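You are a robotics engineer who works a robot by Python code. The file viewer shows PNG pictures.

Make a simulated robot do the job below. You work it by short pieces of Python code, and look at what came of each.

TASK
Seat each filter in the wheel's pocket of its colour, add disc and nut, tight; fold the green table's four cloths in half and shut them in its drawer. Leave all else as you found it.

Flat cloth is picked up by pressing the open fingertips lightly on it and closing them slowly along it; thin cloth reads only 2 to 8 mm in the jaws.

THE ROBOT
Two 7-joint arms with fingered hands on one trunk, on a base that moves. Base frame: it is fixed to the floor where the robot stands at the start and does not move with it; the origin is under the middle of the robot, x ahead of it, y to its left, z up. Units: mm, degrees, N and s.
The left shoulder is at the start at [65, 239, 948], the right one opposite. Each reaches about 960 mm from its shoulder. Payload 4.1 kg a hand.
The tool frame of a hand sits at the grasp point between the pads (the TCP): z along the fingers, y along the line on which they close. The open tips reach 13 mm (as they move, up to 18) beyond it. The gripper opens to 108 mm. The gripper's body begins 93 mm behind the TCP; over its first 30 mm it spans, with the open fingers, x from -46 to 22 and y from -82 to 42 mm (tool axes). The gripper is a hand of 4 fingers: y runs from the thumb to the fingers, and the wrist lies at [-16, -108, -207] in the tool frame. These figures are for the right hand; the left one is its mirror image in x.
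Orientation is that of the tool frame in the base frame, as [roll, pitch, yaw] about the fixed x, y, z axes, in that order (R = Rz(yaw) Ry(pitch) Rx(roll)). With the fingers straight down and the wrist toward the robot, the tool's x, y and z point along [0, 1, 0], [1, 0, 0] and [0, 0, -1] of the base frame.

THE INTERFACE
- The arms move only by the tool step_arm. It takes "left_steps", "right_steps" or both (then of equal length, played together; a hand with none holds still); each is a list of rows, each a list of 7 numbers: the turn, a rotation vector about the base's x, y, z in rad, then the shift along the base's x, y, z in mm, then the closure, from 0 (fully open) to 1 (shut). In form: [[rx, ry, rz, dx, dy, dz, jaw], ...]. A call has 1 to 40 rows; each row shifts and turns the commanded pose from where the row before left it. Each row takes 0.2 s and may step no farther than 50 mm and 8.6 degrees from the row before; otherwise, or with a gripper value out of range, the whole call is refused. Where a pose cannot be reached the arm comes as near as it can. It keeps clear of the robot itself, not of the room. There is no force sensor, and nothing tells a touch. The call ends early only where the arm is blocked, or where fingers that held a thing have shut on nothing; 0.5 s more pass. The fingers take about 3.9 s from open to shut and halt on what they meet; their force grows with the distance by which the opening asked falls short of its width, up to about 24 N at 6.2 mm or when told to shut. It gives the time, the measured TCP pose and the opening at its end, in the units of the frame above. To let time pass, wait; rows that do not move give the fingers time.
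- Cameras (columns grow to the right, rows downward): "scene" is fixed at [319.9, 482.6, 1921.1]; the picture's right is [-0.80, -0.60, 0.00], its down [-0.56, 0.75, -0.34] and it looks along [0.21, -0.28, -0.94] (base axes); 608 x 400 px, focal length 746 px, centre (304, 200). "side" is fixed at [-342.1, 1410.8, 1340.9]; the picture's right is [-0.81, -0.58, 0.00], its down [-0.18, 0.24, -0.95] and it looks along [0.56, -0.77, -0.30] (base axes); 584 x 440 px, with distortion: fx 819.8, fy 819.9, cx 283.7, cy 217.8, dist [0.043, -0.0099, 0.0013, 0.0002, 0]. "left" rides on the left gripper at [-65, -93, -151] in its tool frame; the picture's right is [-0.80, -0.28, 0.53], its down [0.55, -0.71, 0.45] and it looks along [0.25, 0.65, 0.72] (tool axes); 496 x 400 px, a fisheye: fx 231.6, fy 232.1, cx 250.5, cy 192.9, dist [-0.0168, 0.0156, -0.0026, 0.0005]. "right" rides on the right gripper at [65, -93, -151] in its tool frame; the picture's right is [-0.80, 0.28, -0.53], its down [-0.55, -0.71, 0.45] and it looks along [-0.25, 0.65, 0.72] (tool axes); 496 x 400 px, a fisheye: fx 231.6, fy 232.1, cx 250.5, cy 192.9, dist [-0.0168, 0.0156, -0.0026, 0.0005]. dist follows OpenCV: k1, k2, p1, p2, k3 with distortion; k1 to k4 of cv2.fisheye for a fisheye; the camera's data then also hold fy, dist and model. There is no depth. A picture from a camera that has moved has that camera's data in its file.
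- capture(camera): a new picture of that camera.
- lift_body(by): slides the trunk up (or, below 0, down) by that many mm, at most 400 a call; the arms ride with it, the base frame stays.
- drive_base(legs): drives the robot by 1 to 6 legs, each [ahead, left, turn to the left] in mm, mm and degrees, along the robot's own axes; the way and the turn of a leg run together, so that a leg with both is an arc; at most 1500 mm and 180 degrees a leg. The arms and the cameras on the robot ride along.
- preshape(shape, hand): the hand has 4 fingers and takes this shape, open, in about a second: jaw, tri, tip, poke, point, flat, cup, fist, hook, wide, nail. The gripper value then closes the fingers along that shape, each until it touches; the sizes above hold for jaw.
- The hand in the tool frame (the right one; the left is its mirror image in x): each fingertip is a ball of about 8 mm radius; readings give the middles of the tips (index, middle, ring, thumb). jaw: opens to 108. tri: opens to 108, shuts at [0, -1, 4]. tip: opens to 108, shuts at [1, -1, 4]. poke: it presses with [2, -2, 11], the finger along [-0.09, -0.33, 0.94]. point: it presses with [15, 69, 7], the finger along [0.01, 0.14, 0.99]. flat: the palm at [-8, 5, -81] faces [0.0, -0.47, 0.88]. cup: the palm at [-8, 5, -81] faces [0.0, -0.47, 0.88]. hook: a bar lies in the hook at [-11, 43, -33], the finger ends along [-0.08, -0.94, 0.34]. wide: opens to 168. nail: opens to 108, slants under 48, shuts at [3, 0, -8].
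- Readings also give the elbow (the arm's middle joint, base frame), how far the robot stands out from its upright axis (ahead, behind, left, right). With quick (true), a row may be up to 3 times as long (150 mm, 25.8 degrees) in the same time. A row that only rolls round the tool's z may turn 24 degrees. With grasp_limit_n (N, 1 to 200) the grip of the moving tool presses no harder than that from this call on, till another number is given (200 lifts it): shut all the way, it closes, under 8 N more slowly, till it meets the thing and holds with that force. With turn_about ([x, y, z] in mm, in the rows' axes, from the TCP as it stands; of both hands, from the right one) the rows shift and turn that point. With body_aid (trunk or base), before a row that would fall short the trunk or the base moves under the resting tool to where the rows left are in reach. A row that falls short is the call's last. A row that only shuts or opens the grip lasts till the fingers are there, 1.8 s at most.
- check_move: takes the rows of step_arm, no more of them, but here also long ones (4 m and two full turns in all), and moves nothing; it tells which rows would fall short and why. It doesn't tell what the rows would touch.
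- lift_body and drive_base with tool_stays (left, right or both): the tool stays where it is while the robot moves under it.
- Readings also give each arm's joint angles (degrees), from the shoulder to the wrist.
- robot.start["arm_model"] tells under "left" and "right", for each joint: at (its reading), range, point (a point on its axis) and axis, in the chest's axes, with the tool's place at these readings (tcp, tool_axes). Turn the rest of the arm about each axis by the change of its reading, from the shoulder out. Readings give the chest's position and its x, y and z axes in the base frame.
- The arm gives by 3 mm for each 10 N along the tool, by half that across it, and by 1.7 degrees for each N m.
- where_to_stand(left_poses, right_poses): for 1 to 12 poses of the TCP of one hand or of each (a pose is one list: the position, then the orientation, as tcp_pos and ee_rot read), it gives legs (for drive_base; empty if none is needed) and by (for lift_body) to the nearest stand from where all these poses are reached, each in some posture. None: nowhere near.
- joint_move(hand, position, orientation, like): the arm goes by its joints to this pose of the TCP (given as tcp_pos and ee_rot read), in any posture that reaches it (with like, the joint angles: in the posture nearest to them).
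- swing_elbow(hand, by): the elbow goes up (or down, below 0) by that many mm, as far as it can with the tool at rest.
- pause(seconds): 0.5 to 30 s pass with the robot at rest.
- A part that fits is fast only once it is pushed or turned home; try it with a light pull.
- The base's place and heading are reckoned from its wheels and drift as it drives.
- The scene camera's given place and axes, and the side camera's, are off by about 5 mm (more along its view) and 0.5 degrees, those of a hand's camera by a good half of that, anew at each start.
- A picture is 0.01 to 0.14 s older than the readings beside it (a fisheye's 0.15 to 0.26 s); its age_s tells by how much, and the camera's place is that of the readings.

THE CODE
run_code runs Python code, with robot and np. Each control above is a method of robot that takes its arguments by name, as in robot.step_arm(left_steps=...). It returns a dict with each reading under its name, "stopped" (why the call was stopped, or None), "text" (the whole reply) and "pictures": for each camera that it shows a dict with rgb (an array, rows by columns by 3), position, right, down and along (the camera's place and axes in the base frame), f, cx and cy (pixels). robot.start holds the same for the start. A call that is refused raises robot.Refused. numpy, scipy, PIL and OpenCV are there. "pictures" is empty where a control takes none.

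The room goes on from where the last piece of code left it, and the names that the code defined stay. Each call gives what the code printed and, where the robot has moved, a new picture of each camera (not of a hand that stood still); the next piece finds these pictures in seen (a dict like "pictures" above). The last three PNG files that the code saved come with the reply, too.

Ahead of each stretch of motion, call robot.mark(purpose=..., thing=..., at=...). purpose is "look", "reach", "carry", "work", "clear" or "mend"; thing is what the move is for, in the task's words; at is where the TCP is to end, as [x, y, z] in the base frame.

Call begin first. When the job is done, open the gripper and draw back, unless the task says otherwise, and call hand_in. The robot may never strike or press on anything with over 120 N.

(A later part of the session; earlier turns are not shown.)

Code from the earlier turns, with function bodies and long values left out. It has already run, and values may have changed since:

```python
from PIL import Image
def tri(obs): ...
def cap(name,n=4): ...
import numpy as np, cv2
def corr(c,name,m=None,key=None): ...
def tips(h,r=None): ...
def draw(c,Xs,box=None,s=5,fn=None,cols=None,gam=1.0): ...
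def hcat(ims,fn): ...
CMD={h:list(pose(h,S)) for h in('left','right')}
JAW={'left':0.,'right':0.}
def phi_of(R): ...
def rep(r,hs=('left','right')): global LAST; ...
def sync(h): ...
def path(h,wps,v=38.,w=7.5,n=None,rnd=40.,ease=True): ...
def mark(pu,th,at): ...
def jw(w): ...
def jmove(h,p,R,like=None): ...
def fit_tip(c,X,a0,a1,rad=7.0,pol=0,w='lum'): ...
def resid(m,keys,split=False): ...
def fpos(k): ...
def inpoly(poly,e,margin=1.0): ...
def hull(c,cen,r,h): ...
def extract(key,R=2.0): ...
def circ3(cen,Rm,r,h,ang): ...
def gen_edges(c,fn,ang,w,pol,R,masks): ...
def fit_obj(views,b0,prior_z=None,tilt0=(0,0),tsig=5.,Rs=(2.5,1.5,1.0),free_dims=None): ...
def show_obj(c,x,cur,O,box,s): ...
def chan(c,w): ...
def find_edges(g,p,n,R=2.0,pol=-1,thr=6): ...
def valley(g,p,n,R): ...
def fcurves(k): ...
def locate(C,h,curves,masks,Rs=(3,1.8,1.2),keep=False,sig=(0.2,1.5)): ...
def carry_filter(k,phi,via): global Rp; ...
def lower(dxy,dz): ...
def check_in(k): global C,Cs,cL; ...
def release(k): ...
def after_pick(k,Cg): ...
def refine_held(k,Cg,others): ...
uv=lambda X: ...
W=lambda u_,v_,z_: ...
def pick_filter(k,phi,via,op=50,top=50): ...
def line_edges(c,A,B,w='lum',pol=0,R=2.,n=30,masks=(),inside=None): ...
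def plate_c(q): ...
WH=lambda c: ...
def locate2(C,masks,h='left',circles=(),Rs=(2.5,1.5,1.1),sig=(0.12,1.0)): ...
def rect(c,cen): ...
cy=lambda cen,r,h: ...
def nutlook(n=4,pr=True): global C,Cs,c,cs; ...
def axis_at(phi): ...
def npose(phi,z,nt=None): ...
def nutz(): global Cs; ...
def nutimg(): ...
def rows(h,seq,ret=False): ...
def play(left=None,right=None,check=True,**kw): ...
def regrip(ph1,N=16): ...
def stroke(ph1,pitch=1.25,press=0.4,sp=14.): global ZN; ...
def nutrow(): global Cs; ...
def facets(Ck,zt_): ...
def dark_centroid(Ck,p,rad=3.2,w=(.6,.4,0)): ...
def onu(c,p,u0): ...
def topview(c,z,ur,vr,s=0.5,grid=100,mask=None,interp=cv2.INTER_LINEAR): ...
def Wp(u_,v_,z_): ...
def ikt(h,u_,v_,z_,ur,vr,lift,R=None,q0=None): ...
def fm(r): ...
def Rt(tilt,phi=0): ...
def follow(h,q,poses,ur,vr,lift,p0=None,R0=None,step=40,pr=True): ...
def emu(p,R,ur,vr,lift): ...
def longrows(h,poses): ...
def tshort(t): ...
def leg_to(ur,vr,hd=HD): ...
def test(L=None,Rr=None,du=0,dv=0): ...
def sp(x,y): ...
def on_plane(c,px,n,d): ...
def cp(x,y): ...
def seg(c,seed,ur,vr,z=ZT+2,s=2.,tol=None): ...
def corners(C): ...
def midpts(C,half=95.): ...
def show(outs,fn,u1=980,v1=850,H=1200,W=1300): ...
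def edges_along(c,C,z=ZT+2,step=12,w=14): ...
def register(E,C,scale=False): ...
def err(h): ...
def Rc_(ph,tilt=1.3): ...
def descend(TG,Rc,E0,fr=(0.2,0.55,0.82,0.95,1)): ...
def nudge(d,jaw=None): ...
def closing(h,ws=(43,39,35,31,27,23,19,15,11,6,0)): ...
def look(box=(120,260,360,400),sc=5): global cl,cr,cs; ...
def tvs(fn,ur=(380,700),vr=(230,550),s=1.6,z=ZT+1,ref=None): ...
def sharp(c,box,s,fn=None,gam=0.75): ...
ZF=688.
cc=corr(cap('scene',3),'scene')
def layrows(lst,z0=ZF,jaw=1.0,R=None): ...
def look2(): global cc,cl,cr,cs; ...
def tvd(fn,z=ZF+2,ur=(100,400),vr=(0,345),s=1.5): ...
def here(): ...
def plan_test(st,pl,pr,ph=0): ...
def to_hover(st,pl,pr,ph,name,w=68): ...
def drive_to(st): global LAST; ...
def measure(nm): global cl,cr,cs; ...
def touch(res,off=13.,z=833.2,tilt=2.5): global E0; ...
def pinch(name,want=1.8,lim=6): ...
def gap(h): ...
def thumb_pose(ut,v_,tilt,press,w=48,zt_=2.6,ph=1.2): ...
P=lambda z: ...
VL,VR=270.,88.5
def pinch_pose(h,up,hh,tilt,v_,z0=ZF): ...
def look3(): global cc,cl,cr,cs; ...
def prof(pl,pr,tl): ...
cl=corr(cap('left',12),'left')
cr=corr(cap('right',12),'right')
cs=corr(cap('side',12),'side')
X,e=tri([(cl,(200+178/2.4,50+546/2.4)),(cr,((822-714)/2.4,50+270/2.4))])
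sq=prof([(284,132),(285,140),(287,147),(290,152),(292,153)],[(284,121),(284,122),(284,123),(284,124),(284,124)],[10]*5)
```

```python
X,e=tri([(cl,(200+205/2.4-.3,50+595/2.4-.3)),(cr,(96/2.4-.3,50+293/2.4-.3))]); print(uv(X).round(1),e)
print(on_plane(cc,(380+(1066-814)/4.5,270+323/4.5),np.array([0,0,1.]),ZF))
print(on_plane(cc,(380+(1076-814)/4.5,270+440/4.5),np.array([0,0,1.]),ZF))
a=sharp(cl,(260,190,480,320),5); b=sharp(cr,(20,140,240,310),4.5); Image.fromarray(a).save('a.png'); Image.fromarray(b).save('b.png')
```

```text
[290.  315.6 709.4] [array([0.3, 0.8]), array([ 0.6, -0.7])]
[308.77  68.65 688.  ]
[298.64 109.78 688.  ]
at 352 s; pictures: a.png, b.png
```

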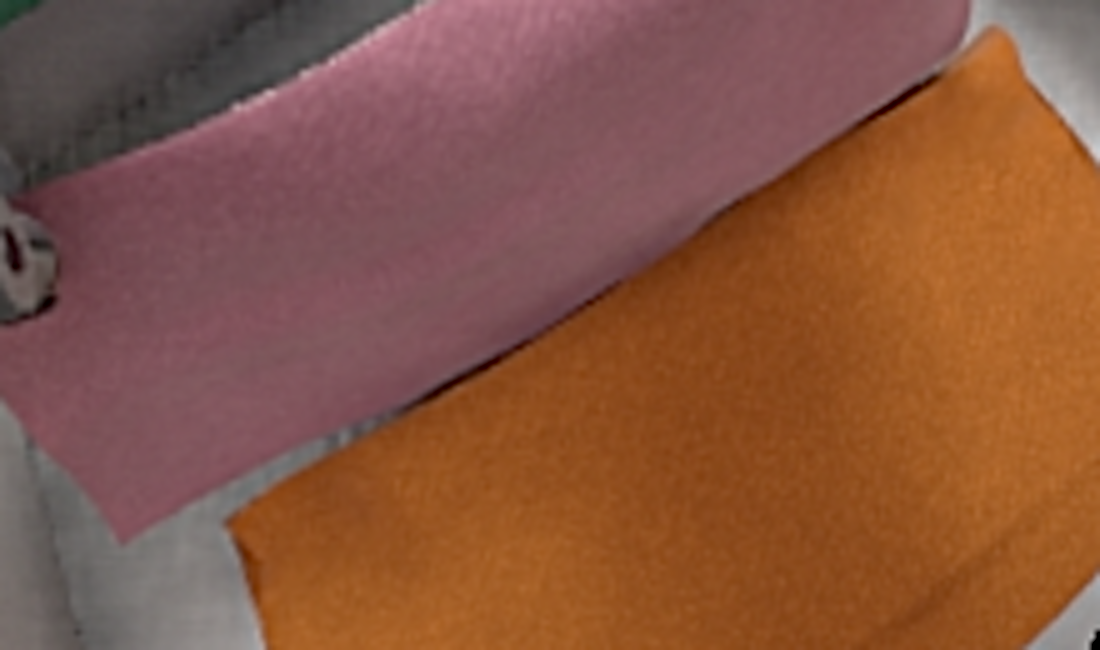

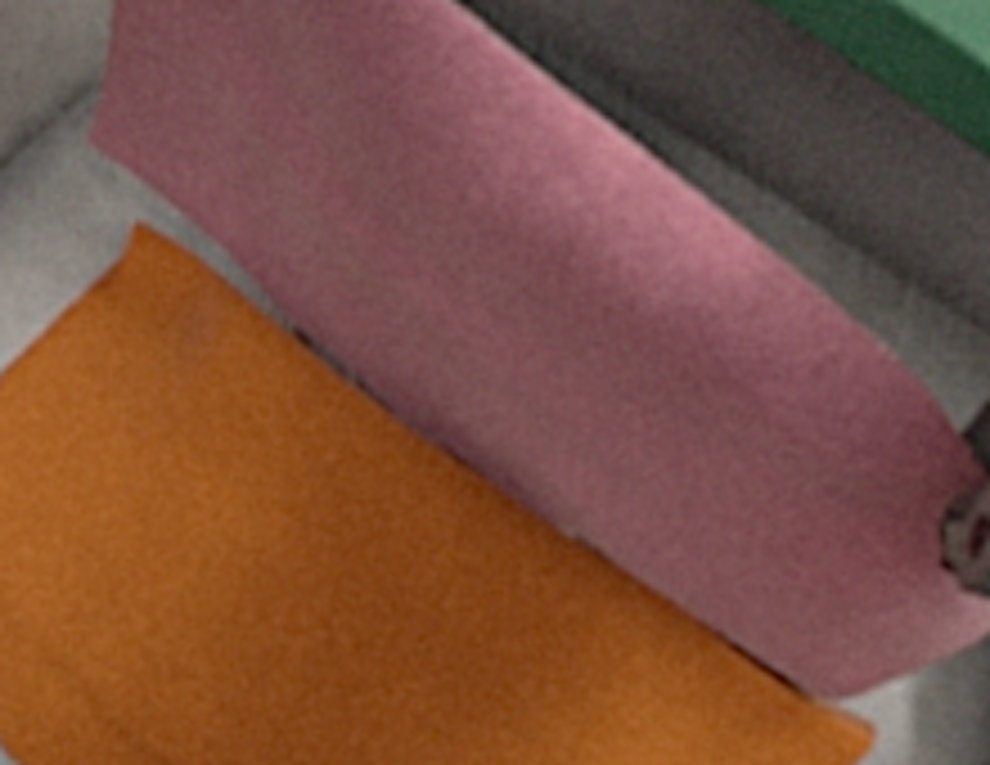

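```python
mark('carry','pink cloth',pinch_pose('left',264,132,10,VL)[0])
sq=prof([(289,150),(284,145),(277,141),(270,137),(265,134),(263,132)],[(283,126),(280,129),(275,130),(270,129),(266,127),(264,126)],[10]*6)
play(**sq)
look3()
```

```text
left t 354.1 p [127.4 352.5 822.8] err [-0.2  0.6  0.1] rerr [-0.02  0.1   0.1 ] phi 24.0 w 1.3 el [-123.0, 630.0, 1040.0] q [77.2, 31.3, -89.0, 122.7, 28.6, -95.1, 110.9]
right t 354.1 p [214.9 191.6 818.2] err [ 0.2 -0.4  0.5] rerr [ 0.12  0.27 -0.18] phi 23.7 w 6.6 el [107.0, -203.0, 1094.0] q [66.3, 69.5, -69.0, 122.6, -140.6, 68.9, -100.8]
left 15.8 [259.3 270.6 822.8] [-0.2  0.6  0.1] elb [ 143.  626. 1040.]
right 15.5 [274.1  88.1 818.2] [ 0.2 -0.4  0.5] elb [  16. -229. 1094.]
at 355 s; pictures: scene, right, left, side, h.png, s.png
```

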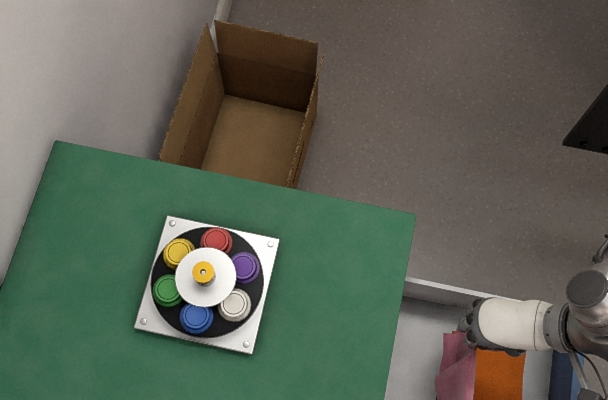

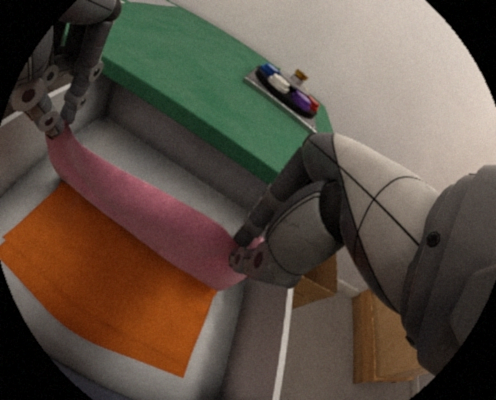

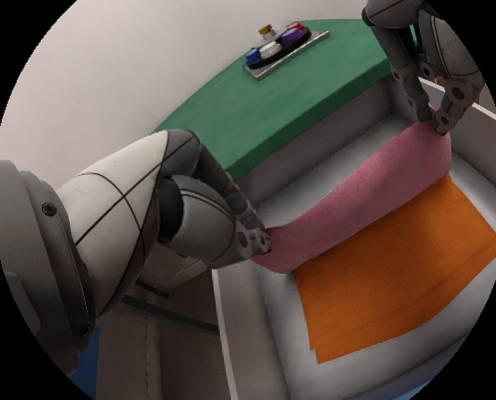

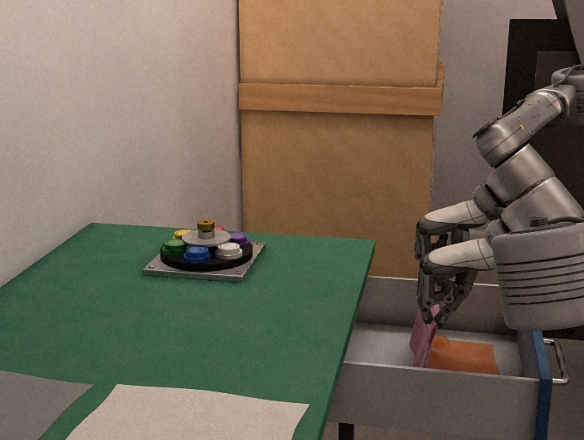

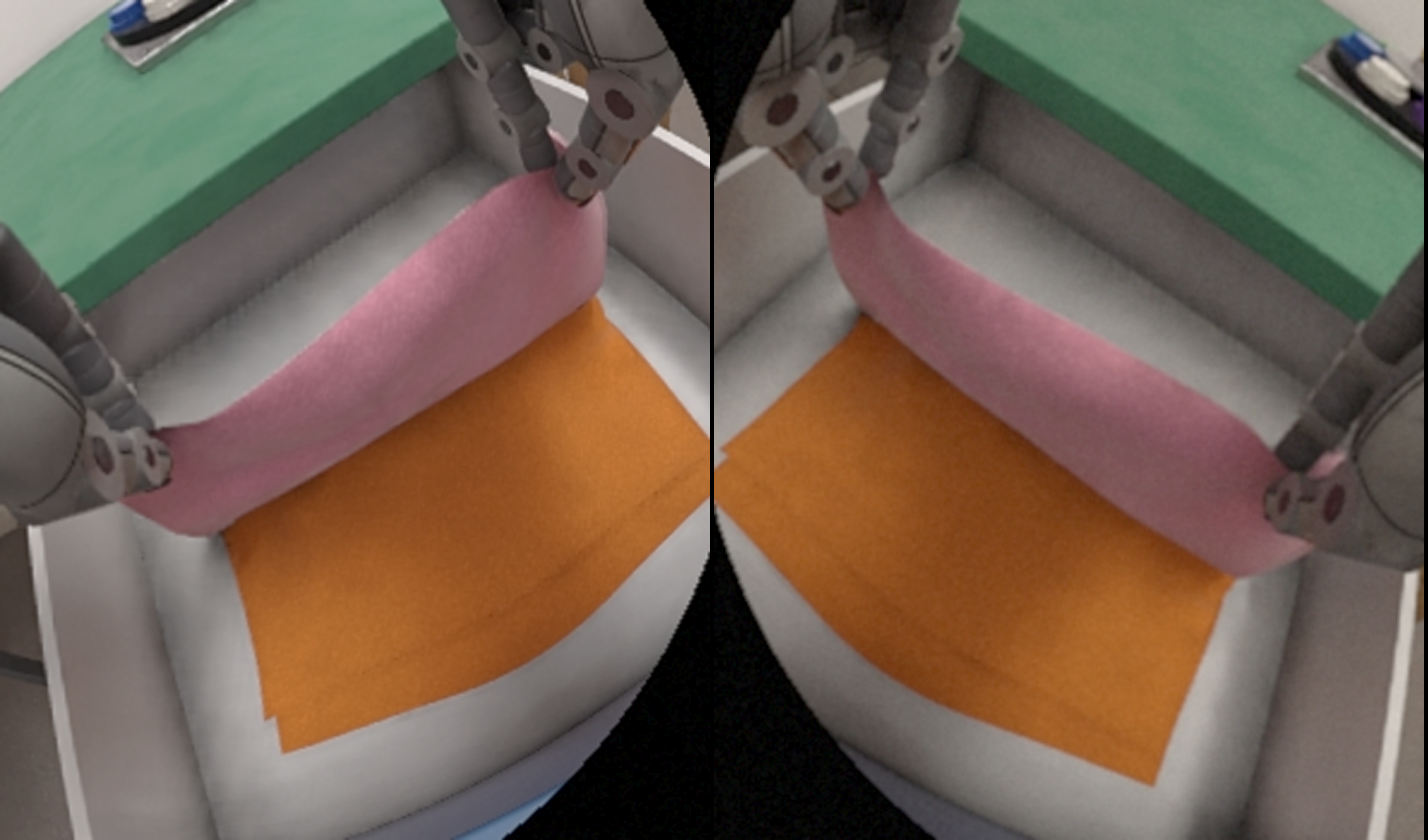

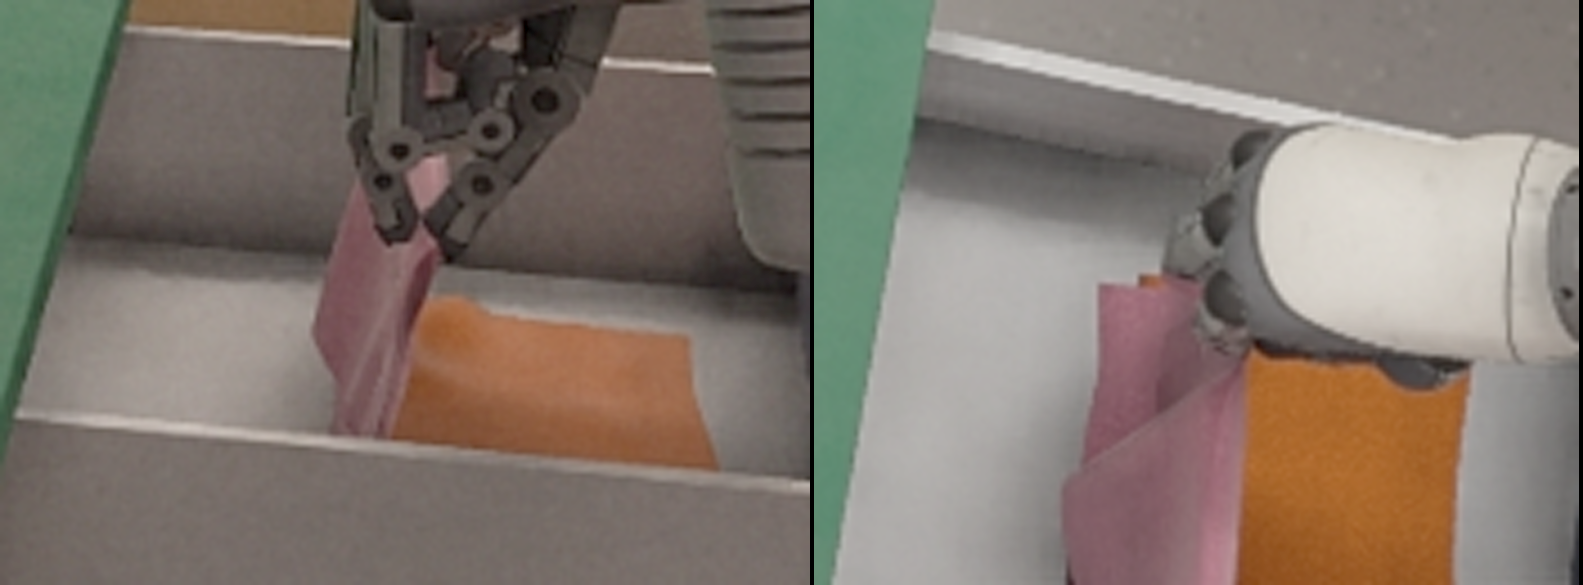

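```python
mark('carry','pink cloth',pinch_pose('left',256,86,8,VL)[0])
sq=prof([(267,126),(274,118),(281,111),(284,106),(280,102),(272,98),(264,93),(256,86)],
        [(267,123),(273,119),(279,115),(281,112),(277,108),(269,104),(261,98),(252,91)],[10,10,10,10,10,10,9,8])
play(**sq)
look3()
```

```text
left t 357.7 p [120.1 349.8 777.4] err [-1.2  0.7  0.6] rerr [0.1  0.04 0.1 ] phi 24.0 w 1.3 el [-128.0, 626.0, 1013.0] q [73.6, 29.9, -92.0, 120.3, 25.5, -92.9, 111.7]
right t 357.7 p [204.  187.  782.7] err [ 0.2 -0.1  0.4] rerr [ 0.01  0.   -0.08] phi 23.8 w 6.6 el [107.0, -201.0, 1074.0] q [63.3, 68.0, -70.4, 122.4, -143.5, 68.5, -99.6]
left 15.8 [251.5 271.1 777.4] [-1.2  0.7  0.6] elb [ 137.  624. 1013.]
right 15.5 [262.3  88.3 782.7] [ 0.2 -0.1  0.4] elb [  16. -227. 1074.]
at 359 s; pictures: scene, right, left, side, h.png, s.png
```

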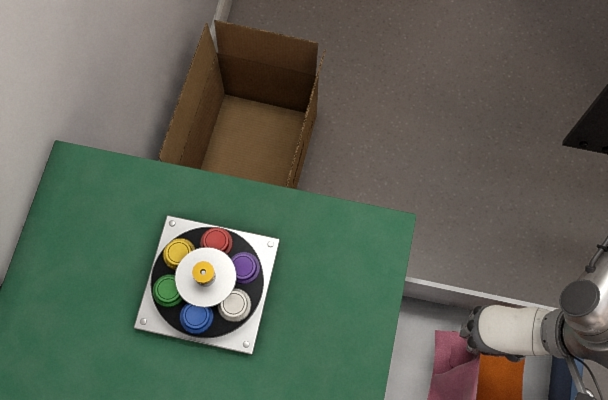

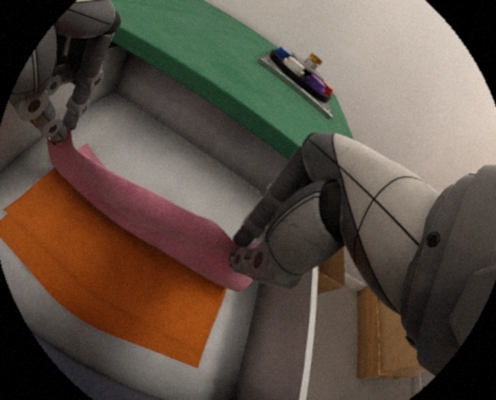

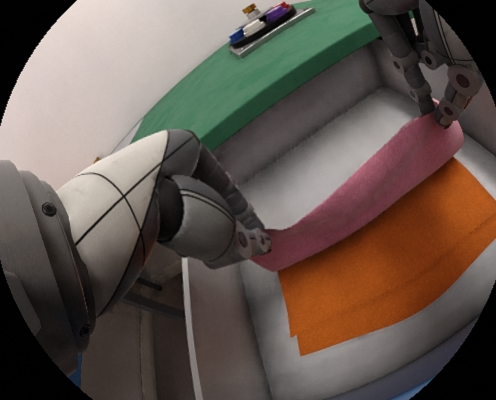

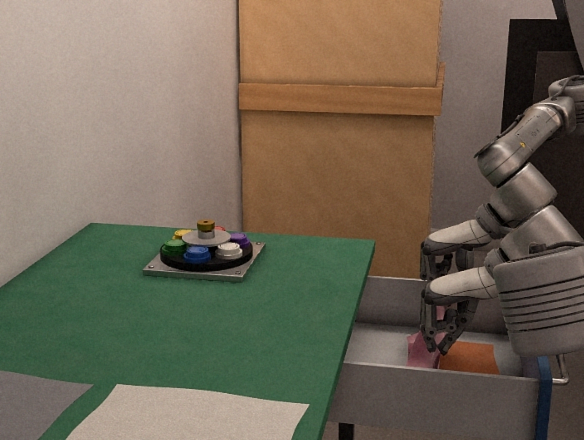

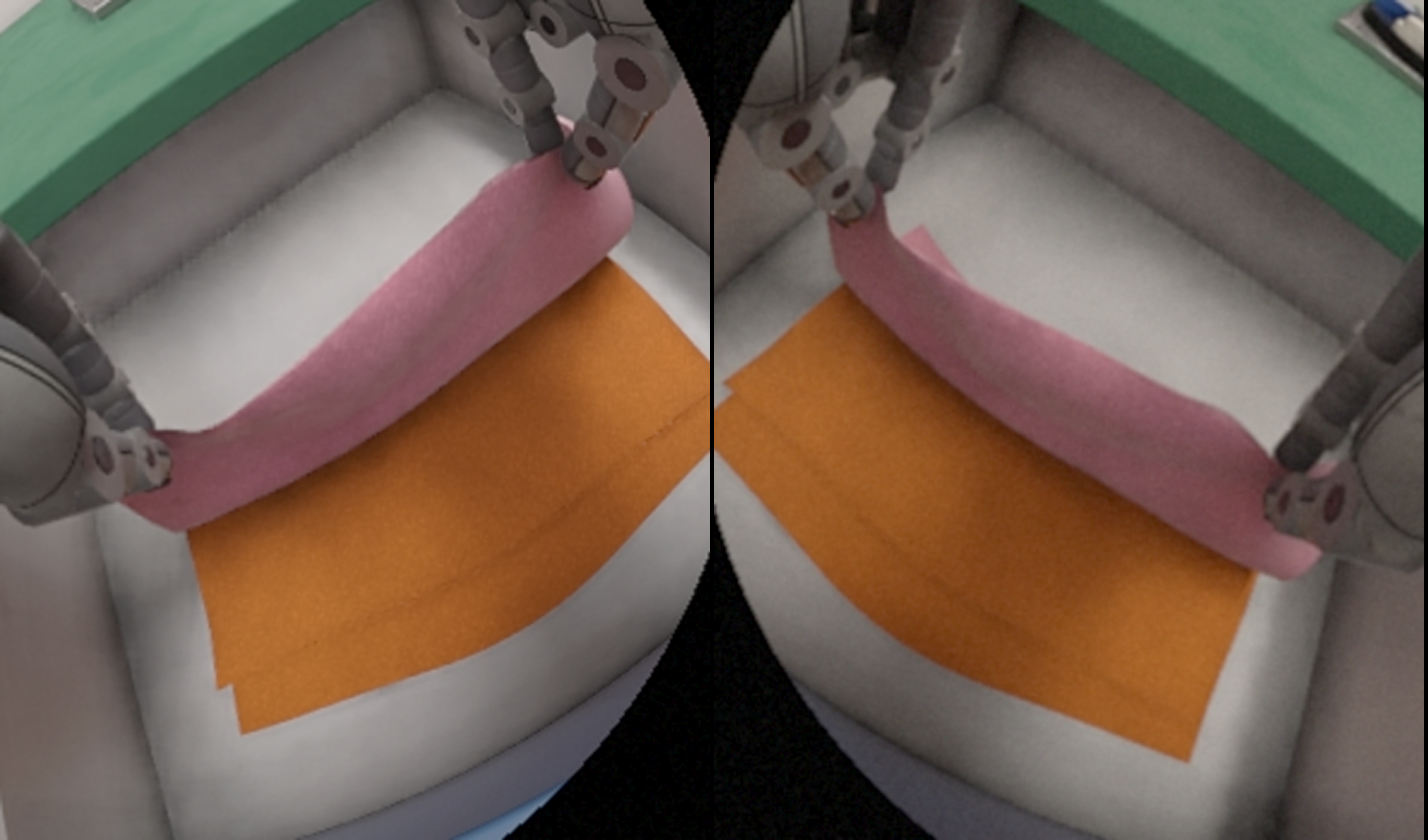

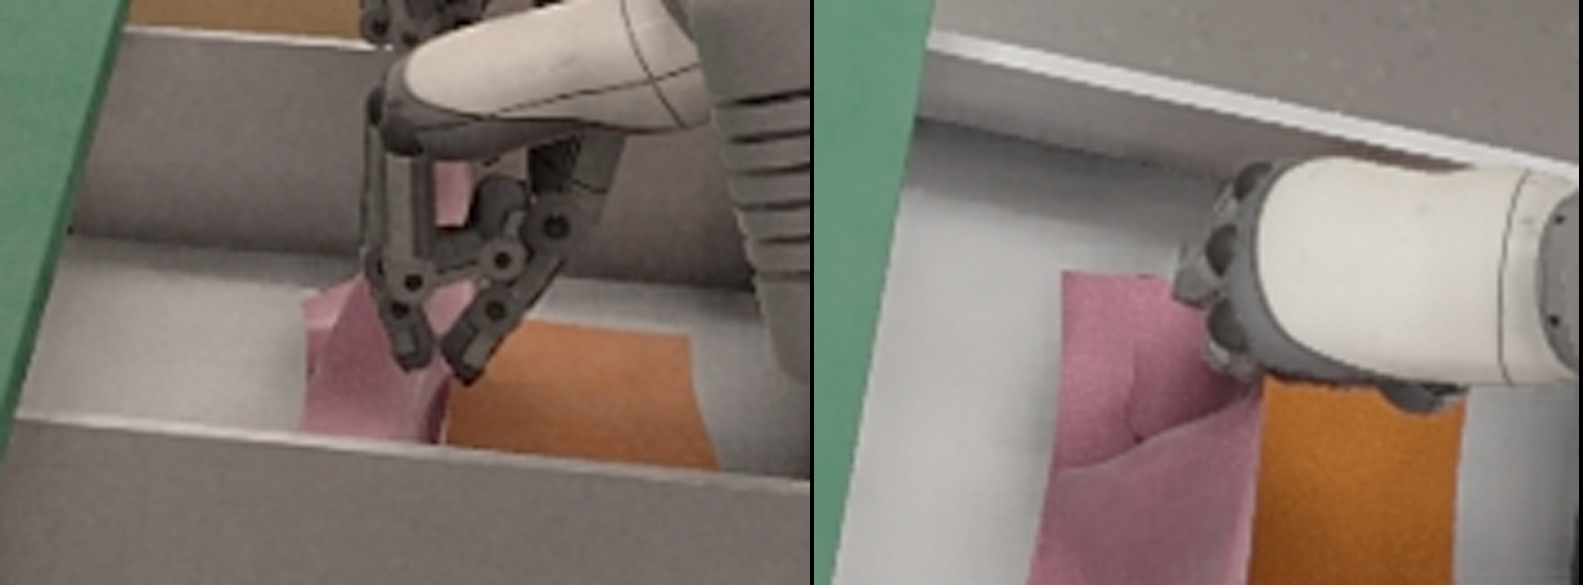

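```python
cc=corr(cap('scene',10),'scene'); cs=corr(cap('side',10),'side')
a=sharp(cc,(420,315,500,400),10); b=sharp(cs,(395,305,465,380),11)
hcat([a,b],'a.png')
for p in [(1062,271),(1060,472),(1140,440),(1130,340),(1030,580)]:
    print(p,[on_plane(cc,(380+(p[0]-814)/4.5,270+p[1]/4.5),np.array([0,0,1.]),z).round() for z in (ZF+2,ZF+20)])
print(on_plane(cr,((922-714)/2.4,50+225/2.4),np.array([0,0,1.]),ZF+2))
```

```text
(1062, 271) [array([313.,  50., 690.]), array([316.,  54., 708.])]
(1060, 472) [array([303., 123., 690.]), array([305., 125., 708.])]
(1140, 440) [array([276., 105., 690.]), array([279., 108., 708.])]
(1130, 340) [array([285.,  70., 690.]), array([288.,  74., 708.])]
(1030, 580) [array([307., 162., 690.]), array([310., 165., 708.])]
[319.52 291.6  690.  ]
at 359 s; pictures: a.png
```

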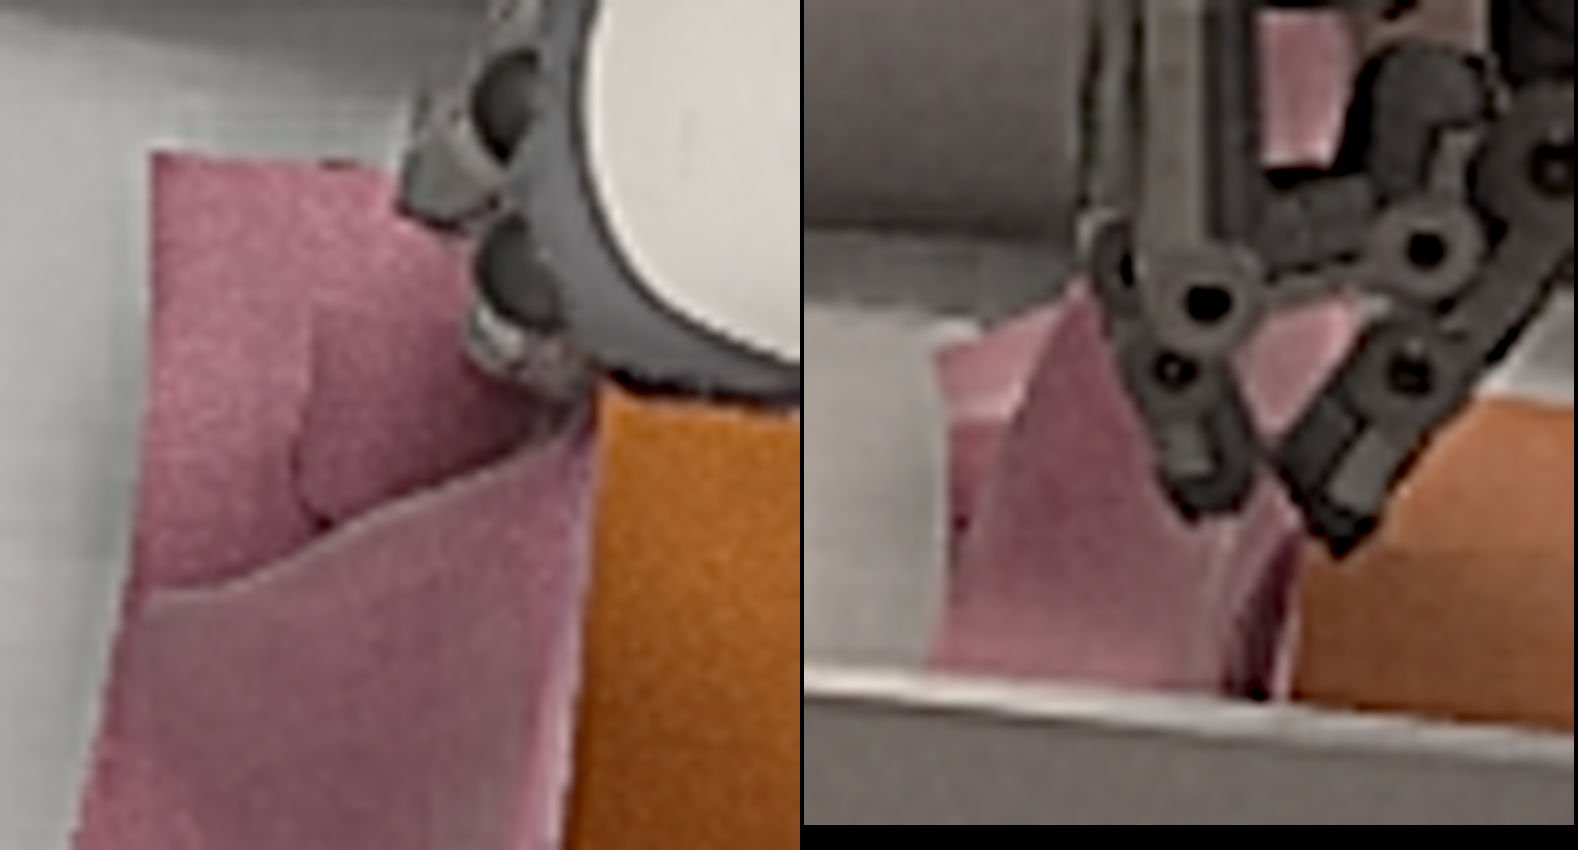

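```python
mark('carry','pink cloth',pinch_pose('left',222,56,4,VL)[0])
sq=prof([(248,80),(239,72),(230,64),(222,56)],[(243,86),(233,79),(224,72),(215,64)],[7,6,5,4])
play(**sq)
look3()
cc=corr(cap('scene',8),'scene'); cs=corr(cap('side',8),'side')
hcat([sharp(cc,(420,315,500,400),10),sharp(cs,(395,305,465,380),11)],'a.png')
```

```text
left t 360.2 p [ 89.3 335.8 747.4] err [-1.1  0.4  0.3] rerr [ 0.11 -0.28  0.2 ] phi 24.1 w 0.7 el [-132.0, 623.0, 993.0] q [71.0, 28.8, -93.7, 122.1, 25.8, -93.9, 114.0]
right t 360.2 p [170.1 171.8 755.1] err [-0.1 -0.4  0.5] rerr [ 0.35 -0.07 -0.18] phi 23.7 w 6.6 el [103.0, -208.0, 1062.0] q [60.5, 68.1, -71.6, 125.3, -143.8, 69.6, -97.7]
left 14.8 [217.7 270.8 747.4] [-1.1  0.4  0.3] elb [132. 623. 993.]
right 15.5 [225.1  88.1 755.1] [-0.1 -0.4  0.5] elb [  10. -232. 1062.]
at 363 s; pictures: scene, right, left, side, h.png, s.png, a.png
```

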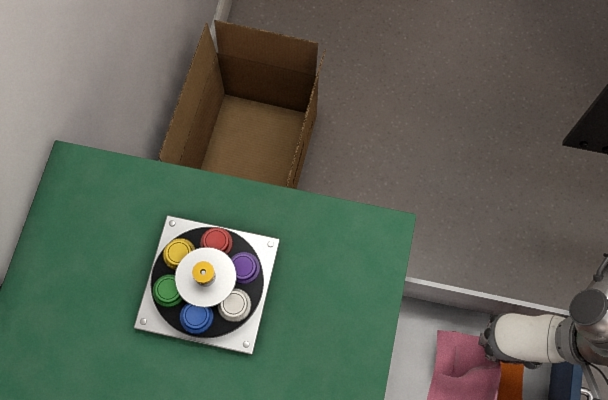

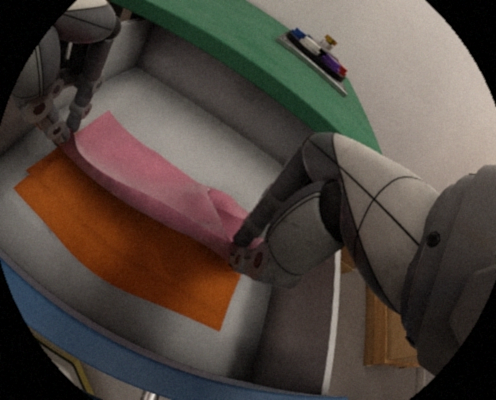

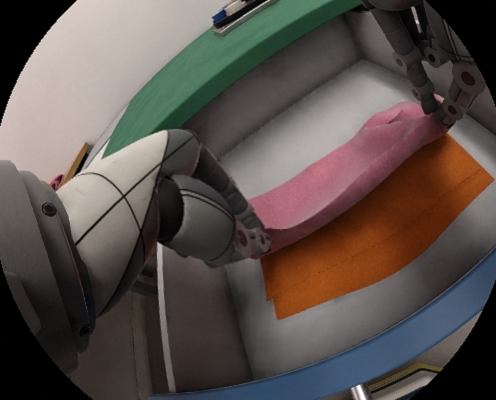

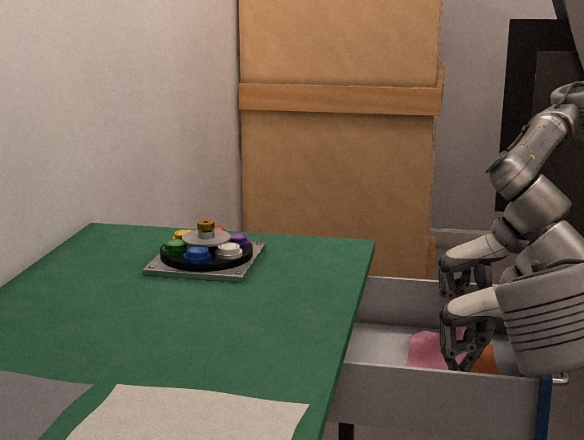

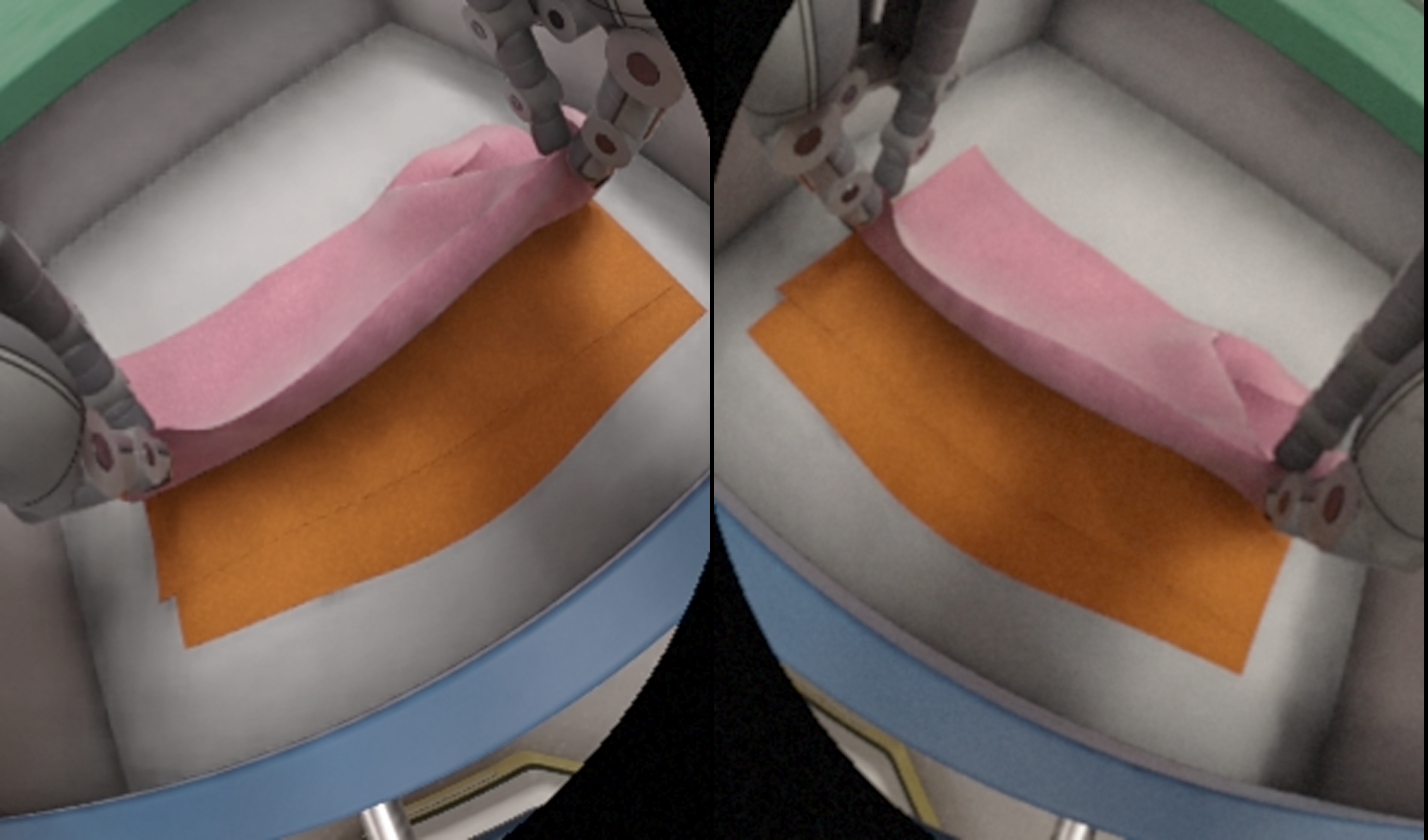

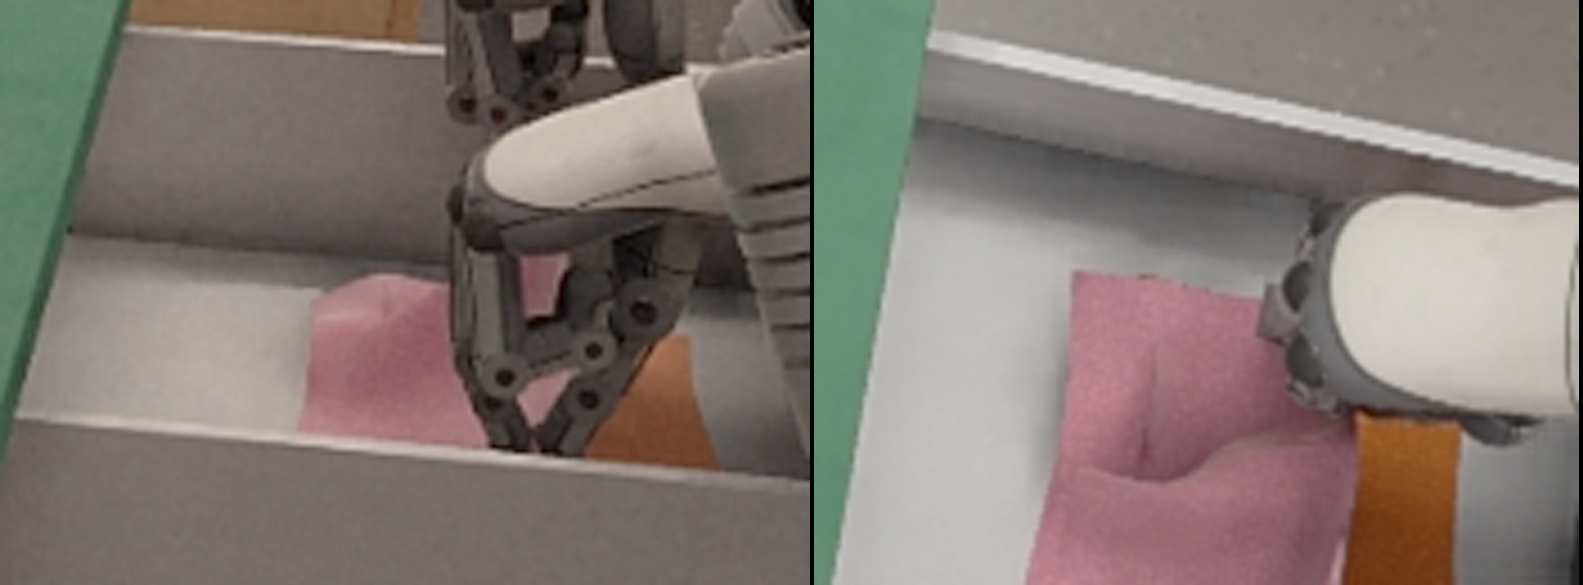

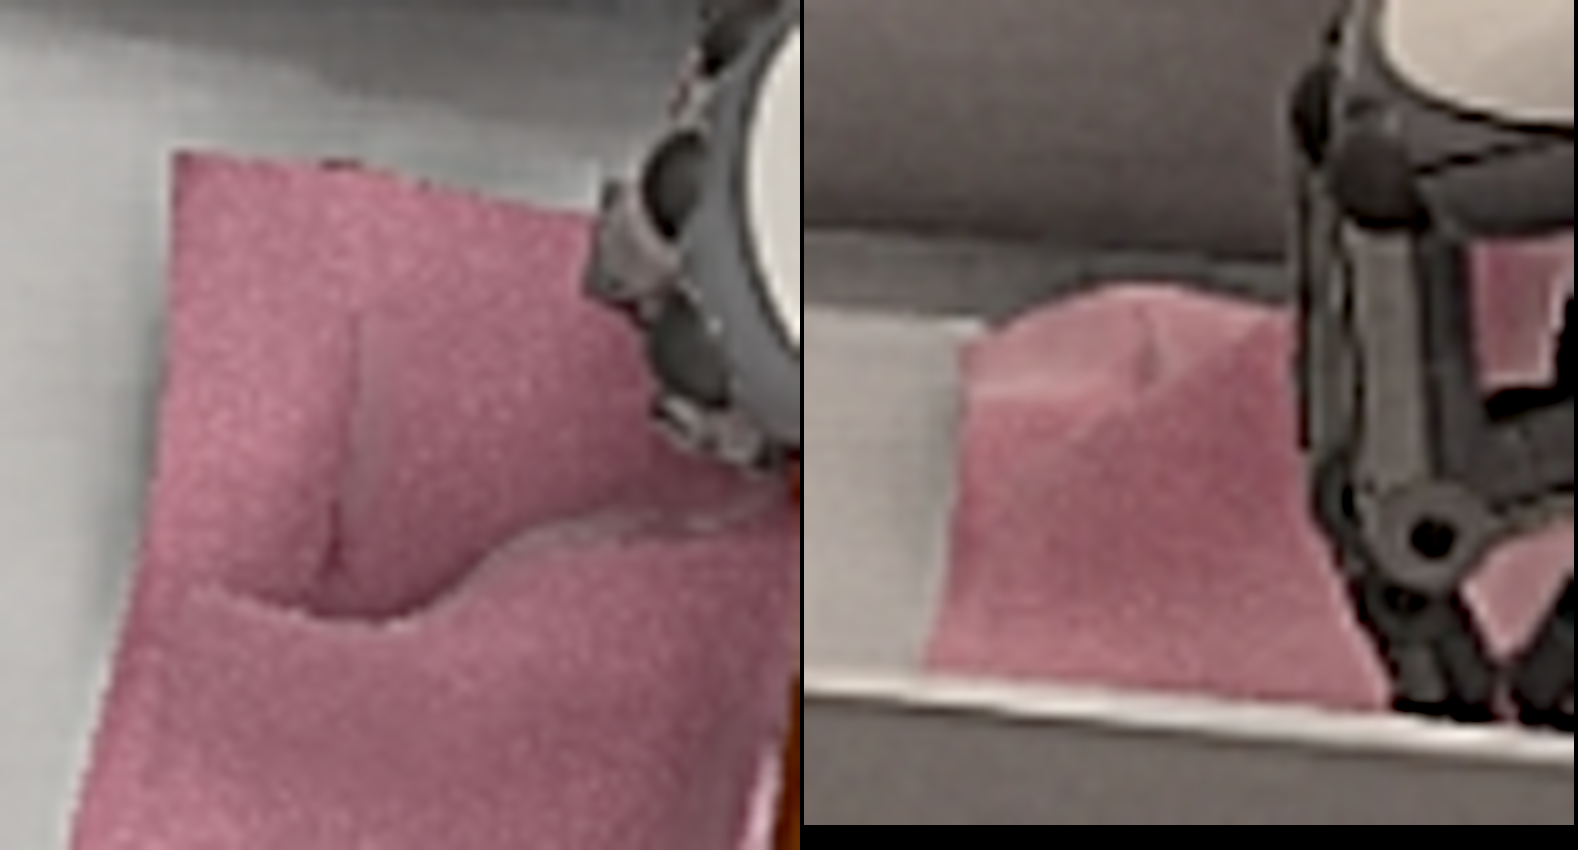

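```python
mark('mend','pink cloth',pinch_pose('right',303,129,12,VR)[0])
sq=prof([(233,66),(246,78),(258,88),(268,95),(275,100),(279,102),(280,102)],[(230,82),(247,103),(261,121),(273,131),(287,134),(298,132),(303,129)],[5,7,9,10,11,12,12])
play(**sq)
look3()
cc=corr(cap('scene',8),'scene'); cs=corr(cap('side',8),'side')
hcat([sharp(cc,(410,305,490,400),9),sharp(cs,(385,295,455,380),10)],'a.png')
```

```text
left t 365.0 p [141.8 359.6 793.3] err [-0.8  1.1  0.8] rerr [0.21 0.09 0.1 ] phi 24.0 w 0.7 el [-125.0, 627.0, 1024.0] q [75.1, 30.3, -92.5, 118.4, 23.0, -91.9, 111.3]
right t 365.0 p [250.8 207.6 821.7] err [ 0.6 -0.1  0.6] rerr [ 0.25  0.   -0.28] phi 23.6 w 6.8 el [113.0, -191.0, 1092.0] q [67.3, 67.5, -69.4, 116.7, -142.0, 65.7, -102.6]
left 14.8 [275.3 271.3 793.3] [-0.8  1.1  0.8] elb [ 140.  624. 1024.]
right 15.0 [313.4  88.2 821.7] [ 0.6 -0.1  0.6] elb [  26. -220. 1092.]
at 369 s; pictures: scene, right, left, side, h.png, s.png, a.png
```

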